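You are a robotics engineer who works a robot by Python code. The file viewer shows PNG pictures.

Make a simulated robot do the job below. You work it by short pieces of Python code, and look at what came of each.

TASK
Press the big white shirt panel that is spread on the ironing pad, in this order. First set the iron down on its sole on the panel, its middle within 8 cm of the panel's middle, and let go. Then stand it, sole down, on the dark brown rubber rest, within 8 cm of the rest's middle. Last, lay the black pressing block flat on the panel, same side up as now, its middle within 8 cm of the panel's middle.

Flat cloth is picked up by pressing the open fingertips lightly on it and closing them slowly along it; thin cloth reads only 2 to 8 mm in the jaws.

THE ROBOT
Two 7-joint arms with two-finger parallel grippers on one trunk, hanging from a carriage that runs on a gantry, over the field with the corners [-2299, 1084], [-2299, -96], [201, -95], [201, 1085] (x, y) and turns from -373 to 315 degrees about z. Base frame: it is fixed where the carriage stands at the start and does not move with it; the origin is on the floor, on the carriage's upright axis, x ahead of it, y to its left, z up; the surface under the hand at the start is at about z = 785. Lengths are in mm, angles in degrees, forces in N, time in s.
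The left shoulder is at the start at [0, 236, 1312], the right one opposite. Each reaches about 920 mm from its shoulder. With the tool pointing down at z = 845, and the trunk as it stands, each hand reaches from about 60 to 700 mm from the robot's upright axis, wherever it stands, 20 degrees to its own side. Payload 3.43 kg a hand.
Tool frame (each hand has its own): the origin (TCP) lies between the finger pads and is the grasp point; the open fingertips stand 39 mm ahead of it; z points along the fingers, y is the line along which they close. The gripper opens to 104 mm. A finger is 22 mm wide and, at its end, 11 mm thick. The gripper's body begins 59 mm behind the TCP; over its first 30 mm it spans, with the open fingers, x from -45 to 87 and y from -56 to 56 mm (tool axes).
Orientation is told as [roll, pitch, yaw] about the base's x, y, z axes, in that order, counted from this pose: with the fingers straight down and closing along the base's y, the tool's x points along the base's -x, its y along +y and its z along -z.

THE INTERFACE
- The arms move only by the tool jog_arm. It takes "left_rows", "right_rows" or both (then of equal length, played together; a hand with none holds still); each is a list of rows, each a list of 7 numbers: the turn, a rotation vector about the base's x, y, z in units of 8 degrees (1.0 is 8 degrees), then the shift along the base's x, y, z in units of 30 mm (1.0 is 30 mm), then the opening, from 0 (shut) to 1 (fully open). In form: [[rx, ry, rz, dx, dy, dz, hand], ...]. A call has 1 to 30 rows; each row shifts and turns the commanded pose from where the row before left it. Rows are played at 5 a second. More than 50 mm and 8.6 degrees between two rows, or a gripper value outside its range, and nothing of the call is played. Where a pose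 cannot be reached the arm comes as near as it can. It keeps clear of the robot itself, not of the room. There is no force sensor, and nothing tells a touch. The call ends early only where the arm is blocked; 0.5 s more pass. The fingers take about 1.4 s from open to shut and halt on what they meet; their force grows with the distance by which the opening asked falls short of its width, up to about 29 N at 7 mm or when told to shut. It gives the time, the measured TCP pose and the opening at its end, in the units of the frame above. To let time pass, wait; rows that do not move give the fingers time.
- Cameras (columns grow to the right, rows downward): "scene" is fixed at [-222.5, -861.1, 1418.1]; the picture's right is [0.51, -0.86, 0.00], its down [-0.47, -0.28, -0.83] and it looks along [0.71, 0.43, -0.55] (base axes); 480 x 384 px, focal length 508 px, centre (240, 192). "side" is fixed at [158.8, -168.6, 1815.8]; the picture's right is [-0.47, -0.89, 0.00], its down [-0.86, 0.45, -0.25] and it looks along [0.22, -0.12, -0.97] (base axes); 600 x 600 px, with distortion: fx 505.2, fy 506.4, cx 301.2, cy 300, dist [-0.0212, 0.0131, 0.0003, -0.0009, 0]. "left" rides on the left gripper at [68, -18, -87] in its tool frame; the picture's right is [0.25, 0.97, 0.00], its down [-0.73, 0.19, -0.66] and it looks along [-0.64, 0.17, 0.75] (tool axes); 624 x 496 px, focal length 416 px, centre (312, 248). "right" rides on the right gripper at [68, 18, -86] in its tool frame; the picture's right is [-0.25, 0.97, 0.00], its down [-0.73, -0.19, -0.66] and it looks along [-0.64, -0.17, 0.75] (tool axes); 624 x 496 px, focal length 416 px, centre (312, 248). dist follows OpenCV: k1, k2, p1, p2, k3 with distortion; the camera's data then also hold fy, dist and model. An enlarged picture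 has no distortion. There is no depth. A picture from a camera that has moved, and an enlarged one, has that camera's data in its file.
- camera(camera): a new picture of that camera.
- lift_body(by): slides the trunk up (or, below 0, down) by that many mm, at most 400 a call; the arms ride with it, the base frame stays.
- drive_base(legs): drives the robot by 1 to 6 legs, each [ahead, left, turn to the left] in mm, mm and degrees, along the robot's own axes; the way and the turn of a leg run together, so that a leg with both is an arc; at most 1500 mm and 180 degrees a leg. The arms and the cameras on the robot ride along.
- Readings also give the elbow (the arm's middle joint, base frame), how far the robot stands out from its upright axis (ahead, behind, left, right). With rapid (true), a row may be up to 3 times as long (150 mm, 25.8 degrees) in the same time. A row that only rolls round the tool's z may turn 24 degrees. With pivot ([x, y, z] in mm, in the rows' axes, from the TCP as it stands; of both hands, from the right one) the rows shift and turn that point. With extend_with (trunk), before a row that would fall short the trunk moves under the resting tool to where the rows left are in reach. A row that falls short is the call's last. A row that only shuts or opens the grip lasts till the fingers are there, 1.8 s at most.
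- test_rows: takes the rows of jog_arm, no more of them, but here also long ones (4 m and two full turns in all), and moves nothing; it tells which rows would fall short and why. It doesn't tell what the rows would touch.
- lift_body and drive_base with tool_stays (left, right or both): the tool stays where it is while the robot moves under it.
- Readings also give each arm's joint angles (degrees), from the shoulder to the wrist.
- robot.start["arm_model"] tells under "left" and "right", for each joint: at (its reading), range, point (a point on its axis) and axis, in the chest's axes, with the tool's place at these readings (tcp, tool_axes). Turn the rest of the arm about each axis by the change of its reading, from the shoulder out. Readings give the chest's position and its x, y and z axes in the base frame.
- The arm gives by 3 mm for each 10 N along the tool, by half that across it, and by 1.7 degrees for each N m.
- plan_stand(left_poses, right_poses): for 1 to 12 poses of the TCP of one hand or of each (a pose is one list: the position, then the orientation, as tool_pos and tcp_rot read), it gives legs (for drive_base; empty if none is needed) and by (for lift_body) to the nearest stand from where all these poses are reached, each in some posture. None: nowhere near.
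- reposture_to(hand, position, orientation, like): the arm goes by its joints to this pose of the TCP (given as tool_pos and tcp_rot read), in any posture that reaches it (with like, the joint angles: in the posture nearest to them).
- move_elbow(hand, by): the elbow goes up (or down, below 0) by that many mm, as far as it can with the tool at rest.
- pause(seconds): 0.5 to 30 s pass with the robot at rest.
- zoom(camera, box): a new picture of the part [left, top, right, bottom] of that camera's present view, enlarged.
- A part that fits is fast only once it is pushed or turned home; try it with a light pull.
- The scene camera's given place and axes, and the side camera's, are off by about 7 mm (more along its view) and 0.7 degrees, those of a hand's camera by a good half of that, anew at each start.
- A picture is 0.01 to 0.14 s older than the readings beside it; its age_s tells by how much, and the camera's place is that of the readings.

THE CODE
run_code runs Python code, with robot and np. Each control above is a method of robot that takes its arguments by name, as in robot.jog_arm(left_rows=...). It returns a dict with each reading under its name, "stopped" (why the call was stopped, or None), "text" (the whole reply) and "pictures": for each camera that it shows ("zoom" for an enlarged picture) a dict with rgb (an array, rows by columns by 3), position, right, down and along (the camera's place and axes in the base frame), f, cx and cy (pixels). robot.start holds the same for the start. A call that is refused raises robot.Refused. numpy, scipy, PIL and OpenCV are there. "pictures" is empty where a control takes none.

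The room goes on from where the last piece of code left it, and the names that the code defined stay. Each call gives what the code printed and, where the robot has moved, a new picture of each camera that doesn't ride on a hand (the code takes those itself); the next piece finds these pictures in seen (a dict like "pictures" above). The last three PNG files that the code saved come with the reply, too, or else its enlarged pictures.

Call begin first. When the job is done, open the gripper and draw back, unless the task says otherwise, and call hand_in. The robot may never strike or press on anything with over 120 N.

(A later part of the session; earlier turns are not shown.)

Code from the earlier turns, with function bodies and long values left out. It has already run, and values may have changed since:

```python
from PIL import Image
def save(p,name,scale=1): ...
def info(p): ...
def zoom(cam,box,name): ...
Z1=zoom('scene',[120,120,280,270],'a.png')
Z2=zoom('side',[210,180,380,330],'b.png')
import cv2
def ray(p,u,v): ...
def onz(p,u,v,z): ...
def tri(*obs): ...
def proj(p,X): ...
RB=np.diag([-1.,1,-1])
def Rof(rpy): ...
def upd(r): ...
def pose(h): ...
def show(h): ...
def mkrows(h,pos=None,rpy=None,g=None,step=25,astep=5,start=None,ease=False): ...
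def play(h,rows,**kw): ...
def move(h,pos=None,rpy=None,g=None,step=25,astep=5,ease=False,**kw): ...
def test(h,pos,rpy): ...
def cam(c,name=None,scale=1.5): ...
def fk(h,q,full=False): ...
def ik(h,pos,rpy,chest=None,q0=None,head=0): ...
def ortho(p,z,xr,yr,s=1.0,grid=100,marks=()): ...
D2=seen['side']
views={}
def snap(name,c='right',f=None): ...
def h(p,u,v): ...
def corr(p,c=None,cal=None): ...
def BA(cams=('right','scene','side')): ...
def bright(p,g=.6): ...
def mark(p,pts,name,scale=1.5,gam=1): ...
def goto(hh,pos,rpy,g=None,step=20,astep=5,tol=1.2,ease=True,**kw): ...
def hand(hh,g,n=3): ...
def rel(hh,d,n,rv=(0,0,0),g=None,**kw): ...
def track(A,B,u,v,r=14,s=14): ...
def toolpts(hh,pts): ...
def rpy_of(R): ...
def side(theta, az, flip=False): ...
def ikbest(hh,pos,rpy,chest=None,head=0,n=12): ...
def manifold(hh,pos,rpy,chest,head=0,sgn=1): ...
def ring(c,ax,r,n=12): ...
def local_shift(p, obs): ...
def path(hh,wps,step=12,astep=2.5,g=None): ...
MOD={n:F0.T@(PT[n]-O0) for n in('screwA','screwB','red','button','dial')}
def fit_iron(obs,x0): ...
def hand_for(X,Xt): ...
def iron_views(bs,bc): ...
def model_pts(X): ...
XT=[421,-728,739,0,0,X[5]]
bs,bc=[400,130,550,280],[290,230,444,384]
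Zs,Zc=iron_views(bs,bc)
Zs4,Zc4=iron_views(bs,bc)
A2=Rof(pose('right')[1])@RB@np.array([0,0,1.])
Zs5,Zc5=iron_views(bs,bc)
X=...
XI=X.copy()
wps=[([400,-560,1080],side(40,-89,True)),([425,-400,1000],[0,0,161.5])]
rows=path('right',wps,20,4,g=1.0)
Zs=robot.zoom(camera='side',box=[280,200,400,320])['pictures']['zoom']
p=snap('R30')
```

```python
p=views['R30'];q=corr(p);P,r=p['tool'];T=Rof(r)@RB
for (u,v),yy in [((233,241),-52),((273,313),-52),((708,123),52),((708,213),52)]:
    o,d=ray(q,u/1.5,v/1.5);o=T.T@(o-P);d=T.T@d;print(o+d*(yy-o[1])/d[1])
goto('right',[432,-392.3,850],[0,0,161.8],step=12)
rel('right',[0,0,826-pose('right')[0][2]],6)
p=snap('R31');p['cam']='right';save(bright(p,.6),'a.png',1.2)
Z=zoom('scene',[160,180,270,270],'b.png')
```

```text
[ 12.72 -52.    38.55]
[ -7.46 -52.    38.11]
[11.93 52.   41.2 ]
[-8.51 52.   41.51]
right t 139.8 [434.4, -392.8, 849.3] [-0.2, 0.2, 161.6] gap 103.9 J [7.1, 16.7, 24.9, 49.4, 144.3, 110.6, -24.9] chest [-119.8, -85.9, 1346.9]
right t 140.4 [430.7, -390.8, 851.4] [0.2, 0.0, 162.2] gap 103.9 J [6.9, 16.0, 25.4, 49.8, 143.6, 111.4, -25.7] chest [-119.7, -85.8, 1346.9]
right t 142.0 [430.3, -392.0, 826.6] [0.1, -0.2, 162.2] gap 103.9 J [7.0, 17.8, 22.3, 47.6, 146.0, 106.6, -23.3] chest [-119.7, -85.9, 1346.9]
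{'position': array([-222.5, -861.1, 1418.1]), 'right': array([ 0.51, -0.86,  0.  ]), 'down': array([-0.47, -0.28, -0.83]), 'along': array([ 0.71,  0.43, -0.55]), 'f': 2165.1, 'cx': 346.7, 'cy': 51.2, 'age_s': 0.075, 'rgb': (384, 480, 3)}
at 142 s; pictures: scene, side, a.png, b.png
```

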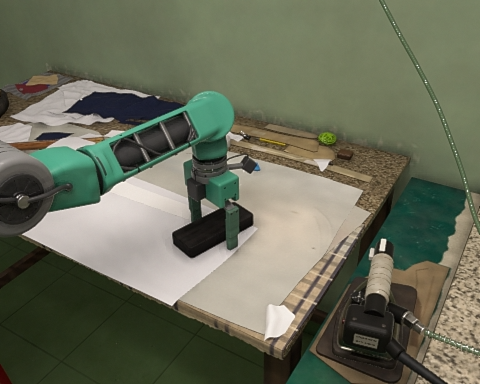

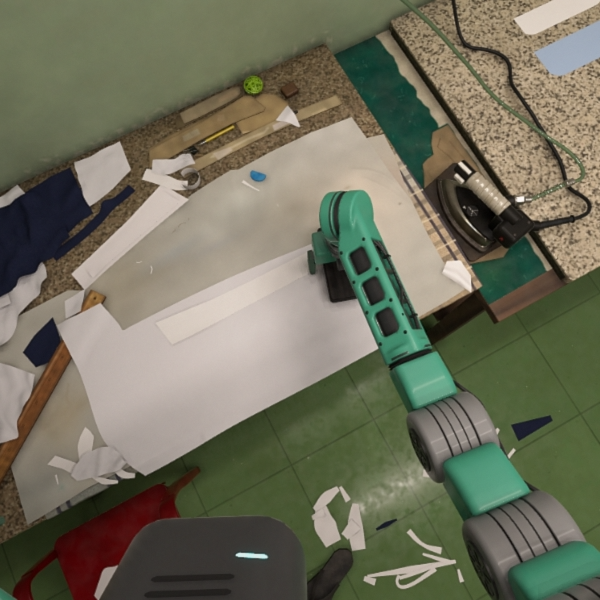

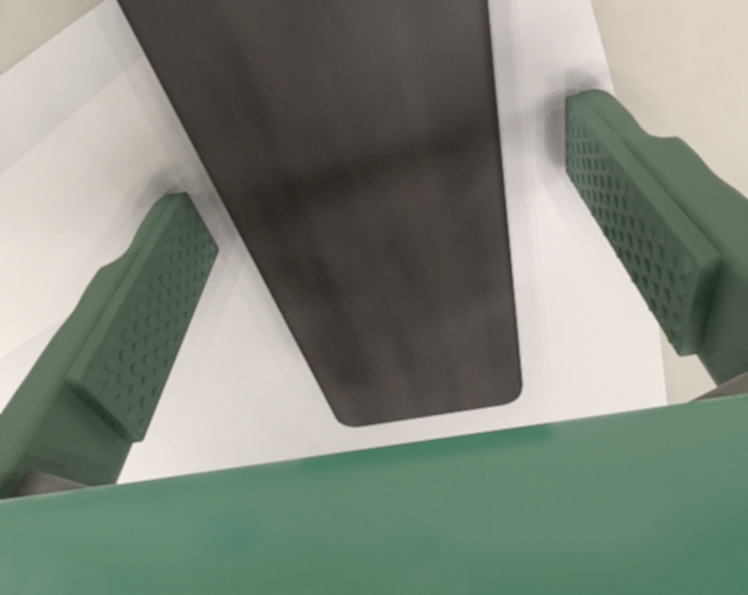

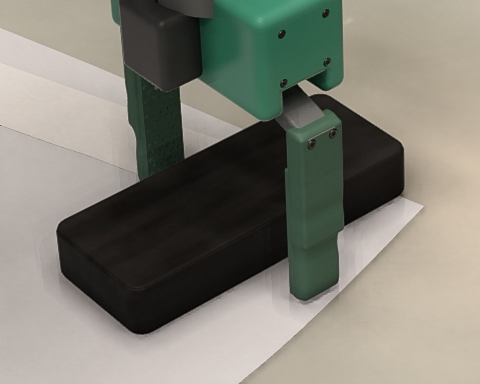

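```python
for gap,pts in [(104,[((273,313),-1),((708,123),1)]),(78,[((318,313),-1),((648,147),1)]),(48.5,[((374,316),-1),((580,176),1)])]:
    out=[]
    for (u,v),s in pts:
        o,d=ray(q,u/1.5,v/1.5);o=T.T@(o-P);d=T.T@d;out.append((o+d*(s*gap/2-o[1])/d[1])[2])
    print(gap,np.mean(out))
hand('right',0.74,2)
rel('right',[1.5,0,-4.5],3)
hand('right',0.0,3)
GB=pose('right')
p=snap('R32');p['cam']='right';save(bright(p,.6),'a.png',1.2)
Za=robot.zoom(camera='scene',box=[160,170,270,270])['pictures']['zoom']
rel('right',[0,0,15],6)
p=snap('R33');p['cam']='right';save(bright(p,.6),'b.png',1.2)
Zb=robot.zoom(camera='scene',box=[160,170,270,270])['pictures']['zoom']
Image.fromarray(np.hstack([bright(Za)['rgb'],bright(Zb)['rgb']])).save('c.png')
```

```text
104 39.657676293262625
78 34.33611267594962
48.5 23.804408173256405
right t 143.2 [430.2, -392.0, 826.5] [0.2, -0.2, 162.2] gap 76.6 J [7.0, 17.8, 22.3, 47.6, 146.0, 106.6, -23.3] chest [-119.8, -85.9, 1346.9]
right t 144.1 [431.9, -391.0, 821.8] [0.1, -0.2, 162.2] gap 76.6 J [6.9, 18.5, 21.5, 46.8, 146.6, 105.5, -22.7] chest [-119.7, -85.9, 1346.9]
right t 145.5 [431.8, -391.3, 821.7] [0.1, -0.2, 162.2] gap 66.0 J [6.9, 18.5, 21.5, 46.9, 146.6, 105.4, -22.7] chest [-119.8, -85.9, 1346.9]
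right t 147.2 [432.1, -393.1, 834.3] [0.1, -0.2, 162.2] gap 66.0 J [7.0, 17.4, 23.3, 48.2, 145.2, 108.3, -24.2] chest [-119.9, -85.8, 1346.9]
at 147 s; pictures: scene, side, a.png, b.png, c.png
```

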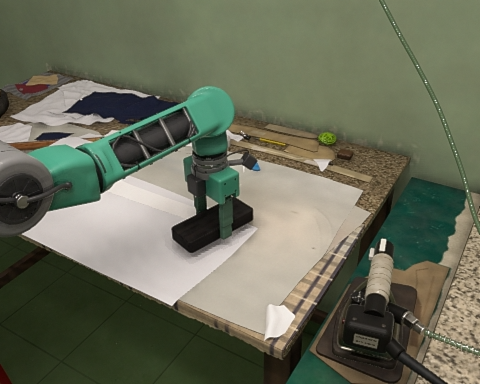

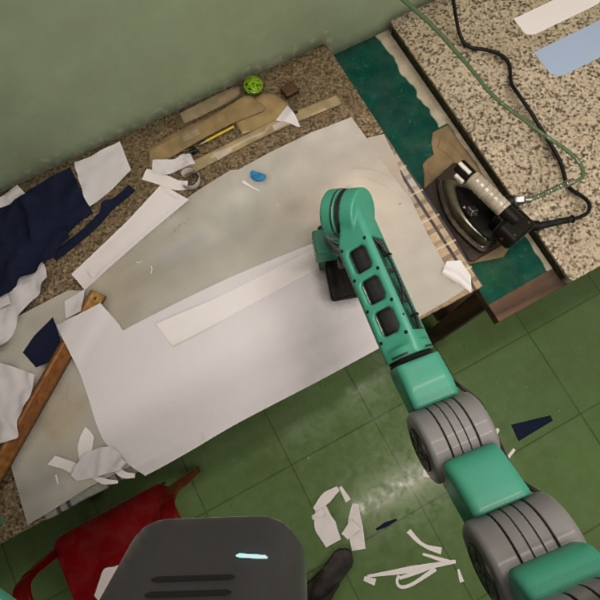

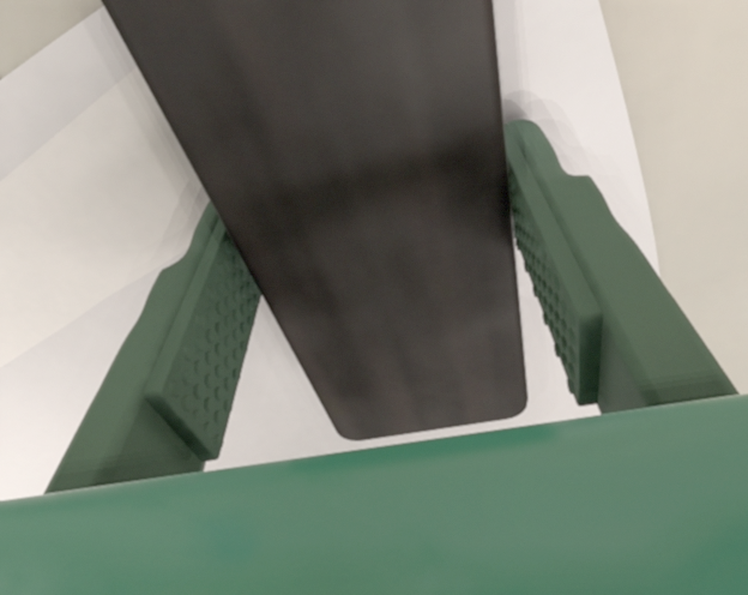

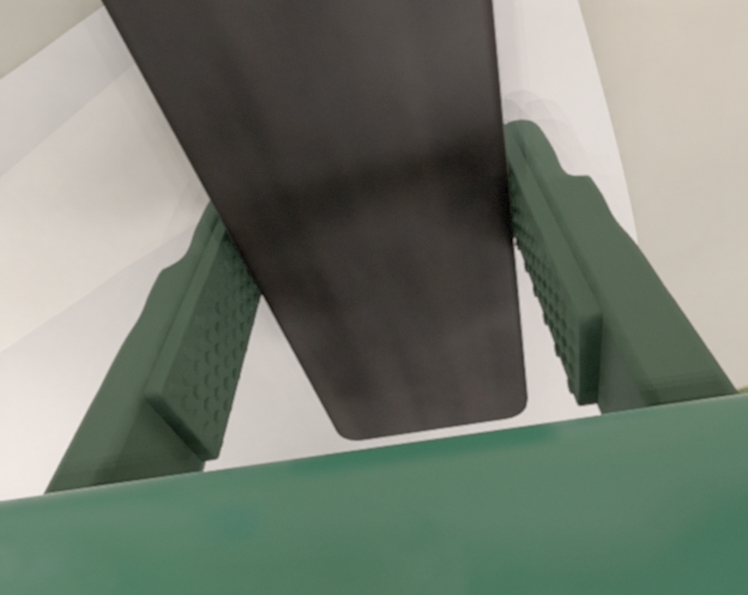

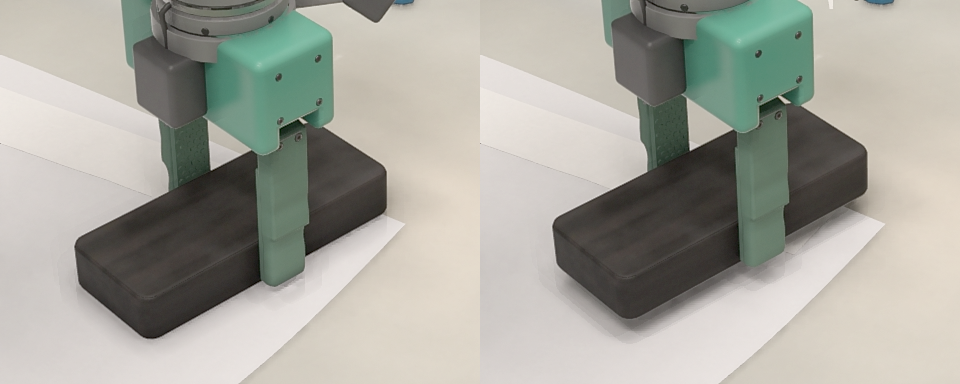

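```python
rel('right',[0,0,35],5)
move('right',[390,-125,868],[0.1,-0.2,90],step=12,astep=3,ease=True)
p=snap('R34');p['cam']='right';save(bright(p,.6),'a.png',1.2)
Z=zoom('scene',[40,130,200,260],'b.png')
```

```text
right t 148.6 [430.8, -391.2, 871.1] [0.1, -0.2, 162.2] gap 66.0 J [7.0, 14.9, 27.8, 51.2, 141.5, 115.5, -27.9] chest [-119.9, -85.8, 1346.9]
right t 154.5 [390.2, -126.2, 867.7] [0.0, -0.2, 90.0] gap 66.0 J [-21.0, 15.2, 21.0, 59.6, 140.5, 117.9, 71.1] chest [-119.8, -86.0, 1346.9]
{'position': array([-222.5, -861.1, 1418.1]), 'right': array([ 0.51, -0.86,  0.  ]), 'down': array([-0.47, -0.28, -0.83]), 'along': array([ 0.71,  0.43, -0.55]), 'f': 1498.9, 'cx': 594.5, 'cy': 183.1, 'age_s': 0.079, 'rgb': (384, 480, 3)}
at 155 s; pictures: scene, side, a.png, b.png
```

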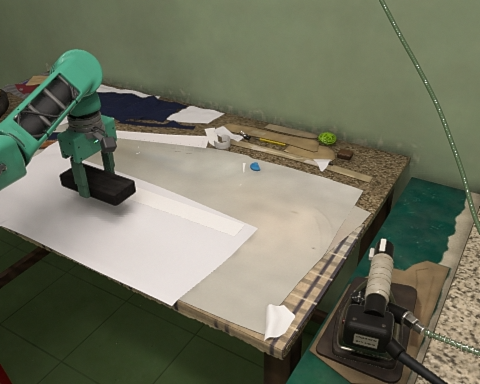

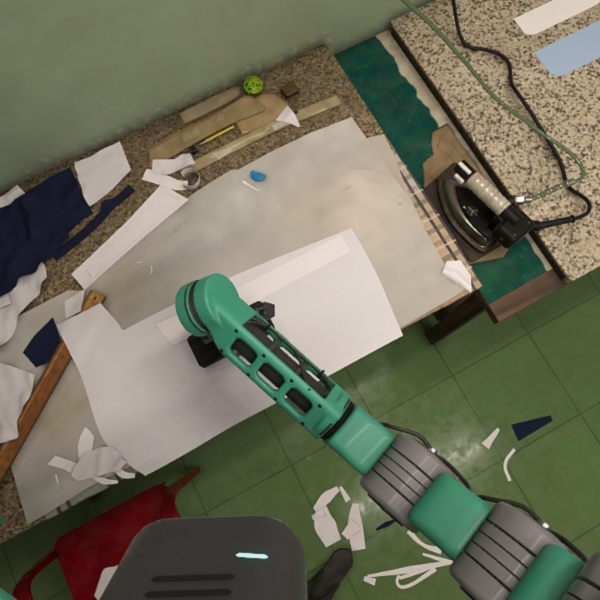

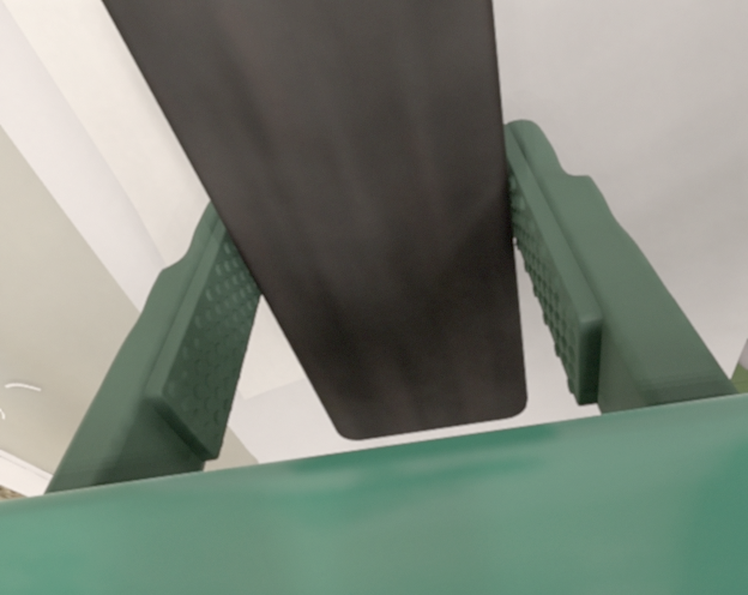

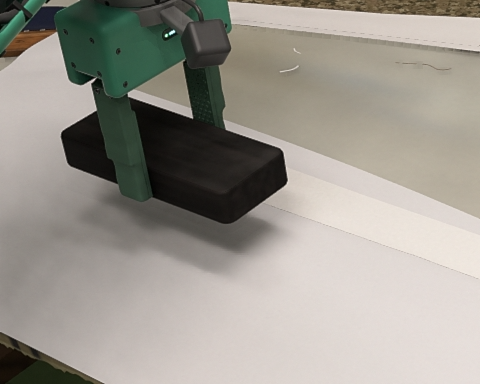

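```python
move('right',[389,-125,830],[0.1,-0.2,90],step=8,ease=True)
rel('right',[0,0,821.0-pose('right')[0][2]],5)
Za=robot.zoom(camera='scene',box=[40,150,160,250])['pictures']['zoom']
hand('right',0.71,4)
Zb=robot.zoom(camera='scene',box=[40,150,160,250])['pictures']['zoom']
rel('right',[0,0,45],8)
move('right',[389,-125,980],[0,0,90],g=1.0,step=15)
Zc=robot.zoom(camera='scene',box=[40,150,160,250])['pictures']['zoom']
Image.fromarray(np.hstack([bright(z)['rgb'] for z in (Za,Zb,Zc)])).save('a.png')
```

```text
right t 156.6 [389.7, -124.3, 830.6] [0.1, -0.2, 90.1] gap 66.0 J [-21.2, 17.5, 16.7, 56.2, 144.7, 110.0, 75.3] chest [-119.9, -85.9, 1346.9]
right t 157.9 [390.5, -124.9, 821.3] [0.0, -0.3, 90.1] gap 66.0 J [-21.2, 18.2, 15.7, 55.1, 145.8, 108.0, 76.3] chest [-119.9, -85.9, 1346.9]
right t 159.3 [390.5, -125.0, 821.3] [0.0, -0.3, 90.1] gap 73.5 J [-21.2, 18.2, 15.7, 55.2, 145.8, 108.0, 76.3] chest [-119.8, -85.9, 1346.9]
right t 161.4 [390.1, -124.6, 867.3] [0.0, -0.4, 90.2] gap 73.5 J [-21.2, 15.7, 20.6, 59.3, 140.9, 117.4, 71.4] chest [-119.7, -85.9, 1346.9]
right t 163.4 [386.6, -124.6, 981.2] [-0.1, 0.1, 90.1] gap 103.4 J [-21.5, 12.3, 34.1, 63.1, 124.9, 141.2, 56.3] chest [-119.8, -85.9, 1346.9]
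at 163 s; pictures: scene, side, a.png
```

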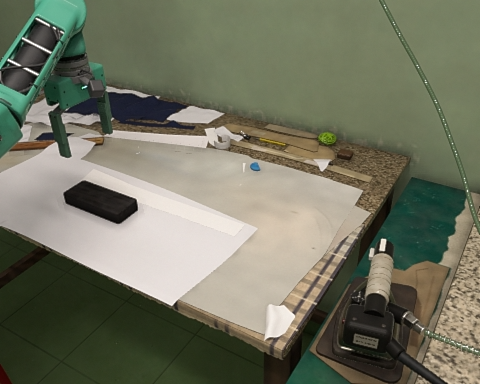

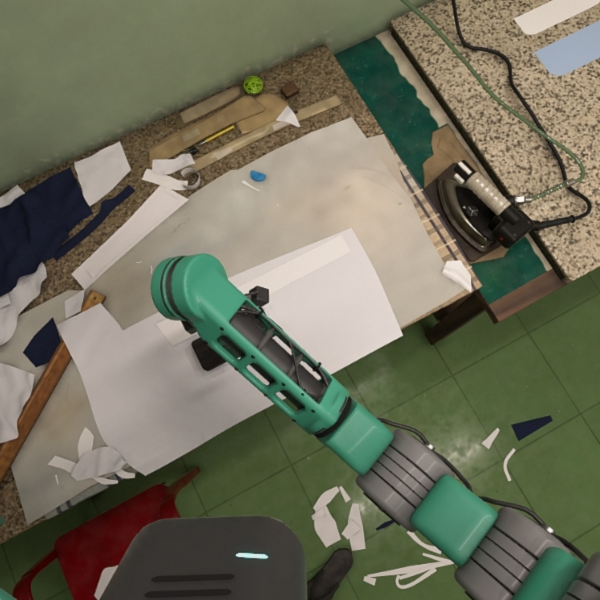

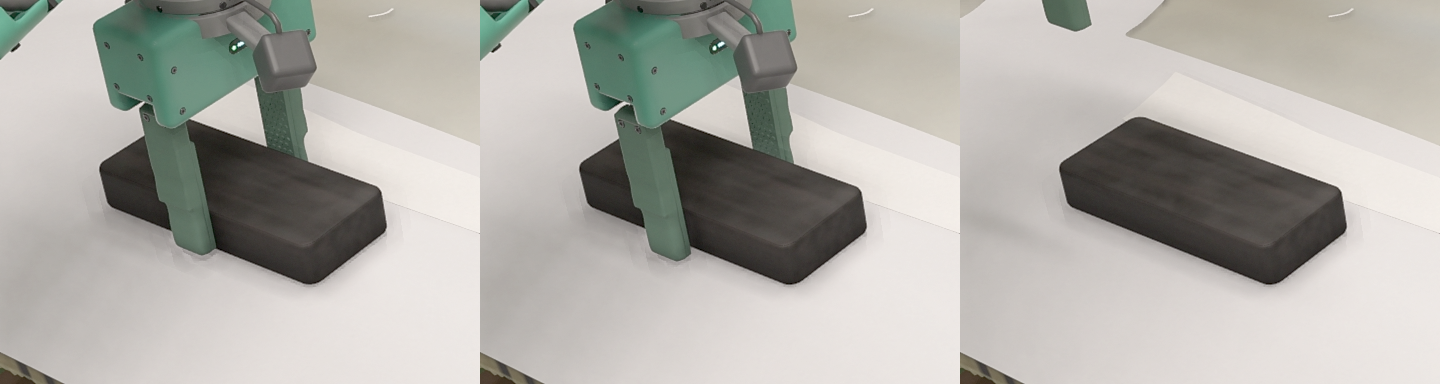

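```python
r=upd(robot.lift_body(by=80))
move('right',[170,-380,1060],[0,0,90],step=25,ease=True)
upd(robot.pause(seconds=4));show('left')
DF=cam('side');DF['cam']='side';SF=cam('scene');SF['cam']='scene'
a=ortho(corr(D2),790,(180,960),(-900,330),.75,100);b=ortho(corr(DF),790,(180,960),(-900,330),.75,100,marks=[(378,-114),(415,-134)])
Image.fromarray(np.vstack([a,b])).save('a.png')
Zs6,Zc6=iron_views(bs,bc)
for n,Xp in zip(MOD,model_pts(XI)):
    u,v=proj(corr(Zc6),Xp).round().astype(int);print(n,track(Zc5,Zc6,u,v,r=12,s=8))
Zb=robot.zoom(camera='side',box=[160,280,300,420])['pictures']['zoom'];Zb['cam']='side'
Image.fromarray(np.hstack([ortho(bright(corr(Zb),.6),811,(260,560),(-275,25),2,50,marks=[(378,-114),(415,-134)]),bright(Zs6)['rgb']])).save('b.png')
d=np.abs(cv2.GaussianBlur(DF['rgb'],(3,3),0).astype(int)-cv2.GaussianBlur(D2['rgb'],(3,3),0)).max(2)
Image.fromarray(np.clip(d*4,0,255).astype('u1')).resize((900,900)).save('c.png')
```

```text
right t 168.8 [170.1, -382.7, 1061.6] [0.1, 0.1, 89.6] gap 103.4 J [11.3, -47.8, 54.5, 106.5, 118.5, 149.4, 17.4] chest [-120.2, -86.3, 1427.5]
left t 172.8 [310.2, 292.5, 1160.5] [0.1, 0.0, -80.5] gap 104.2 J [18.5, -24.8, 91.6, 48.3, 115.1, 153.7, 16.2] chest [-120.3, -86.3, 1427.5]
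screwA (0.0, 0.0, 1.0)
screwB (0.0, 0.0, 0.99)
red (0.0, 0.0, 1.0)
button (0.0, 0.0, 1.0)
dial (0.0, 0.0, 1.0)
at 173 s; pictures: scene, side, a.png, b.png, c.png
```

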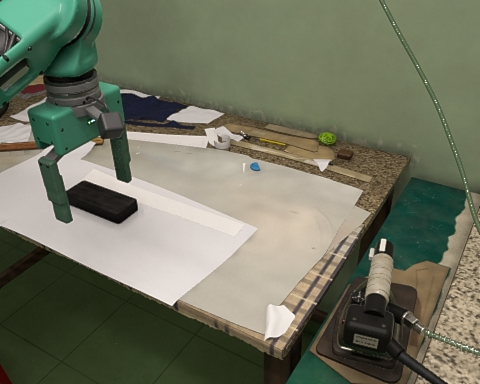

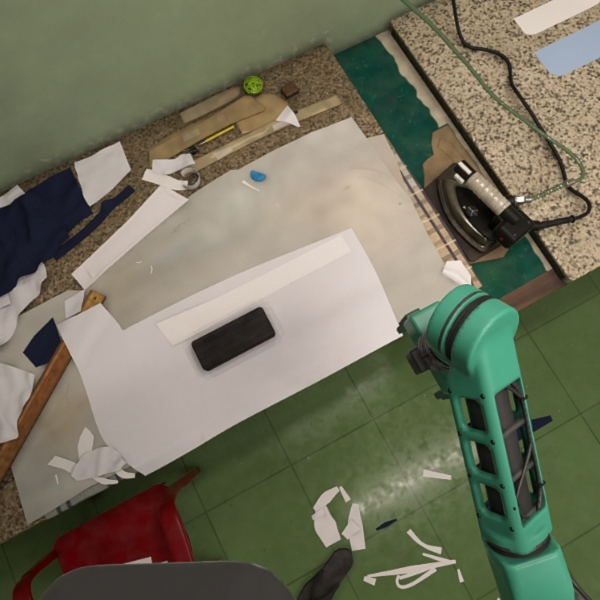

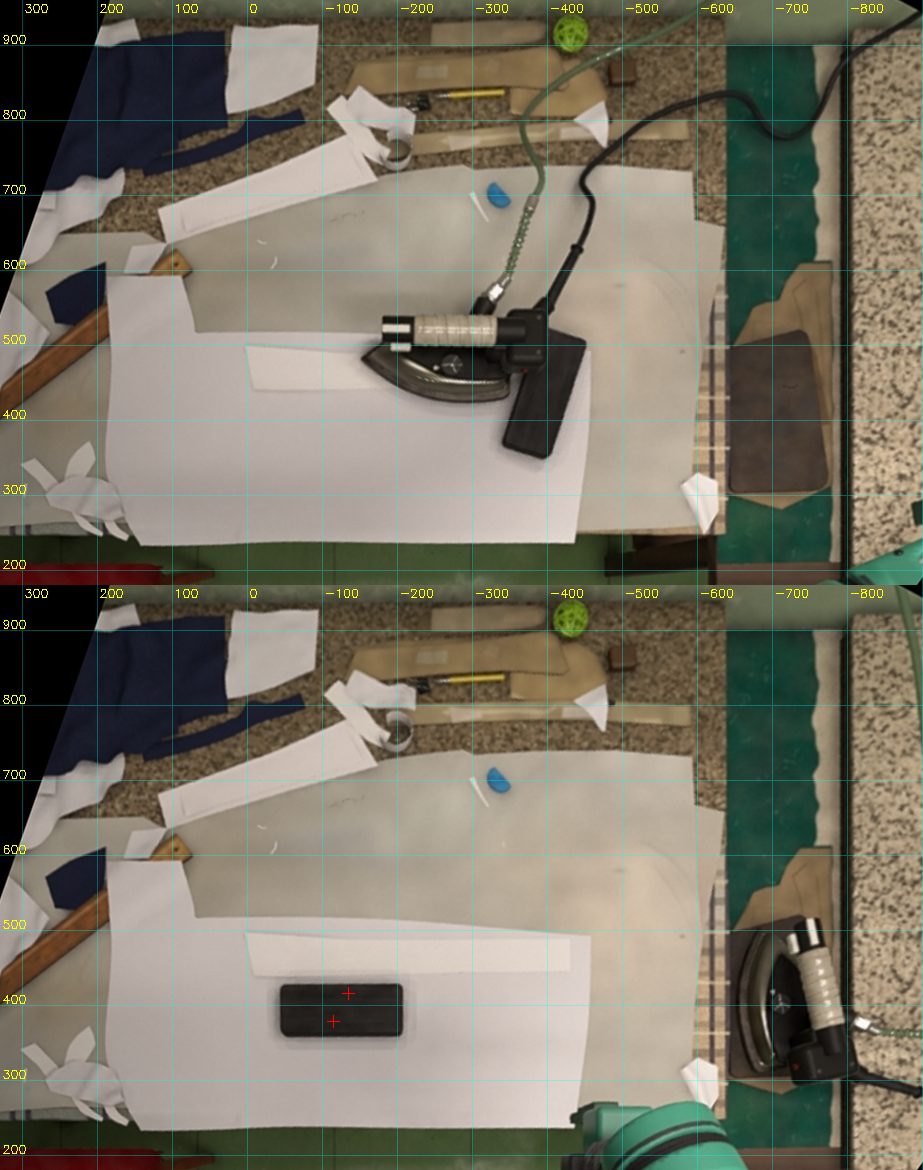

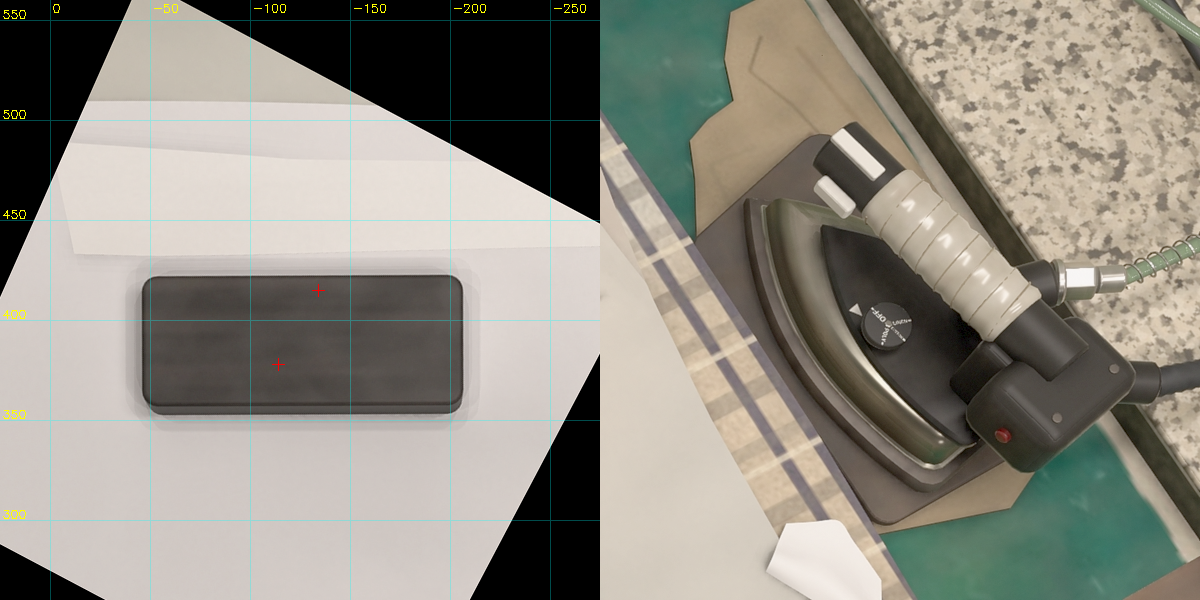

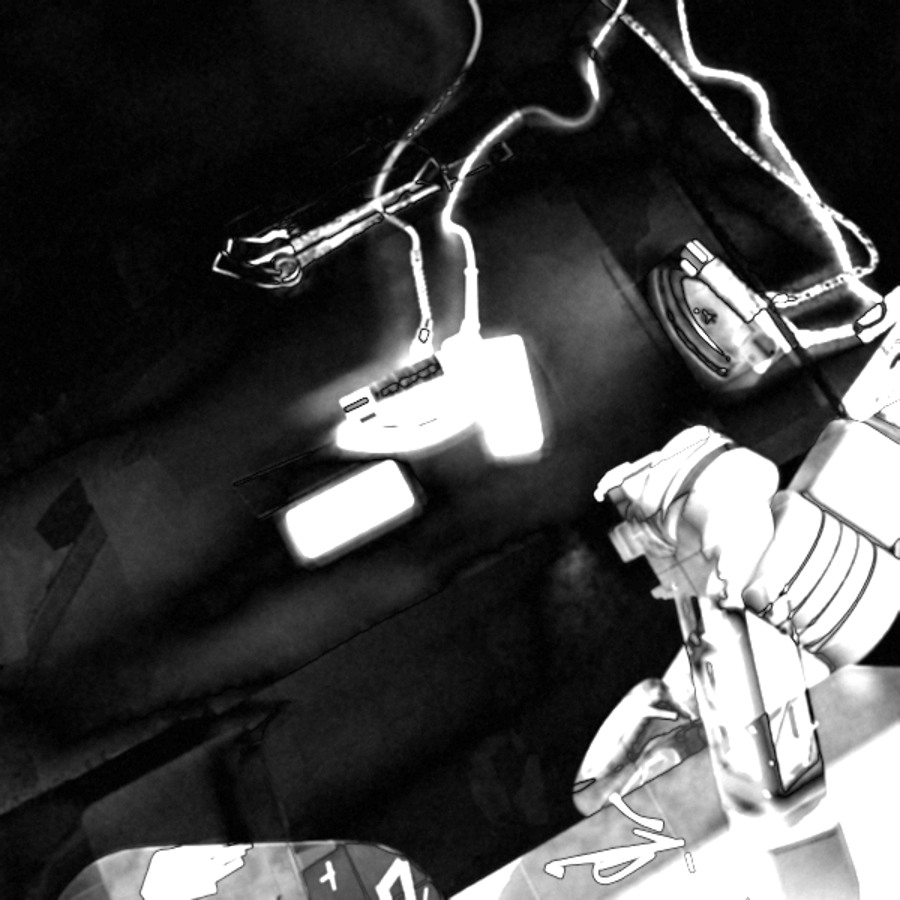

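Request:
hand_in()

```text
Handed in.
```

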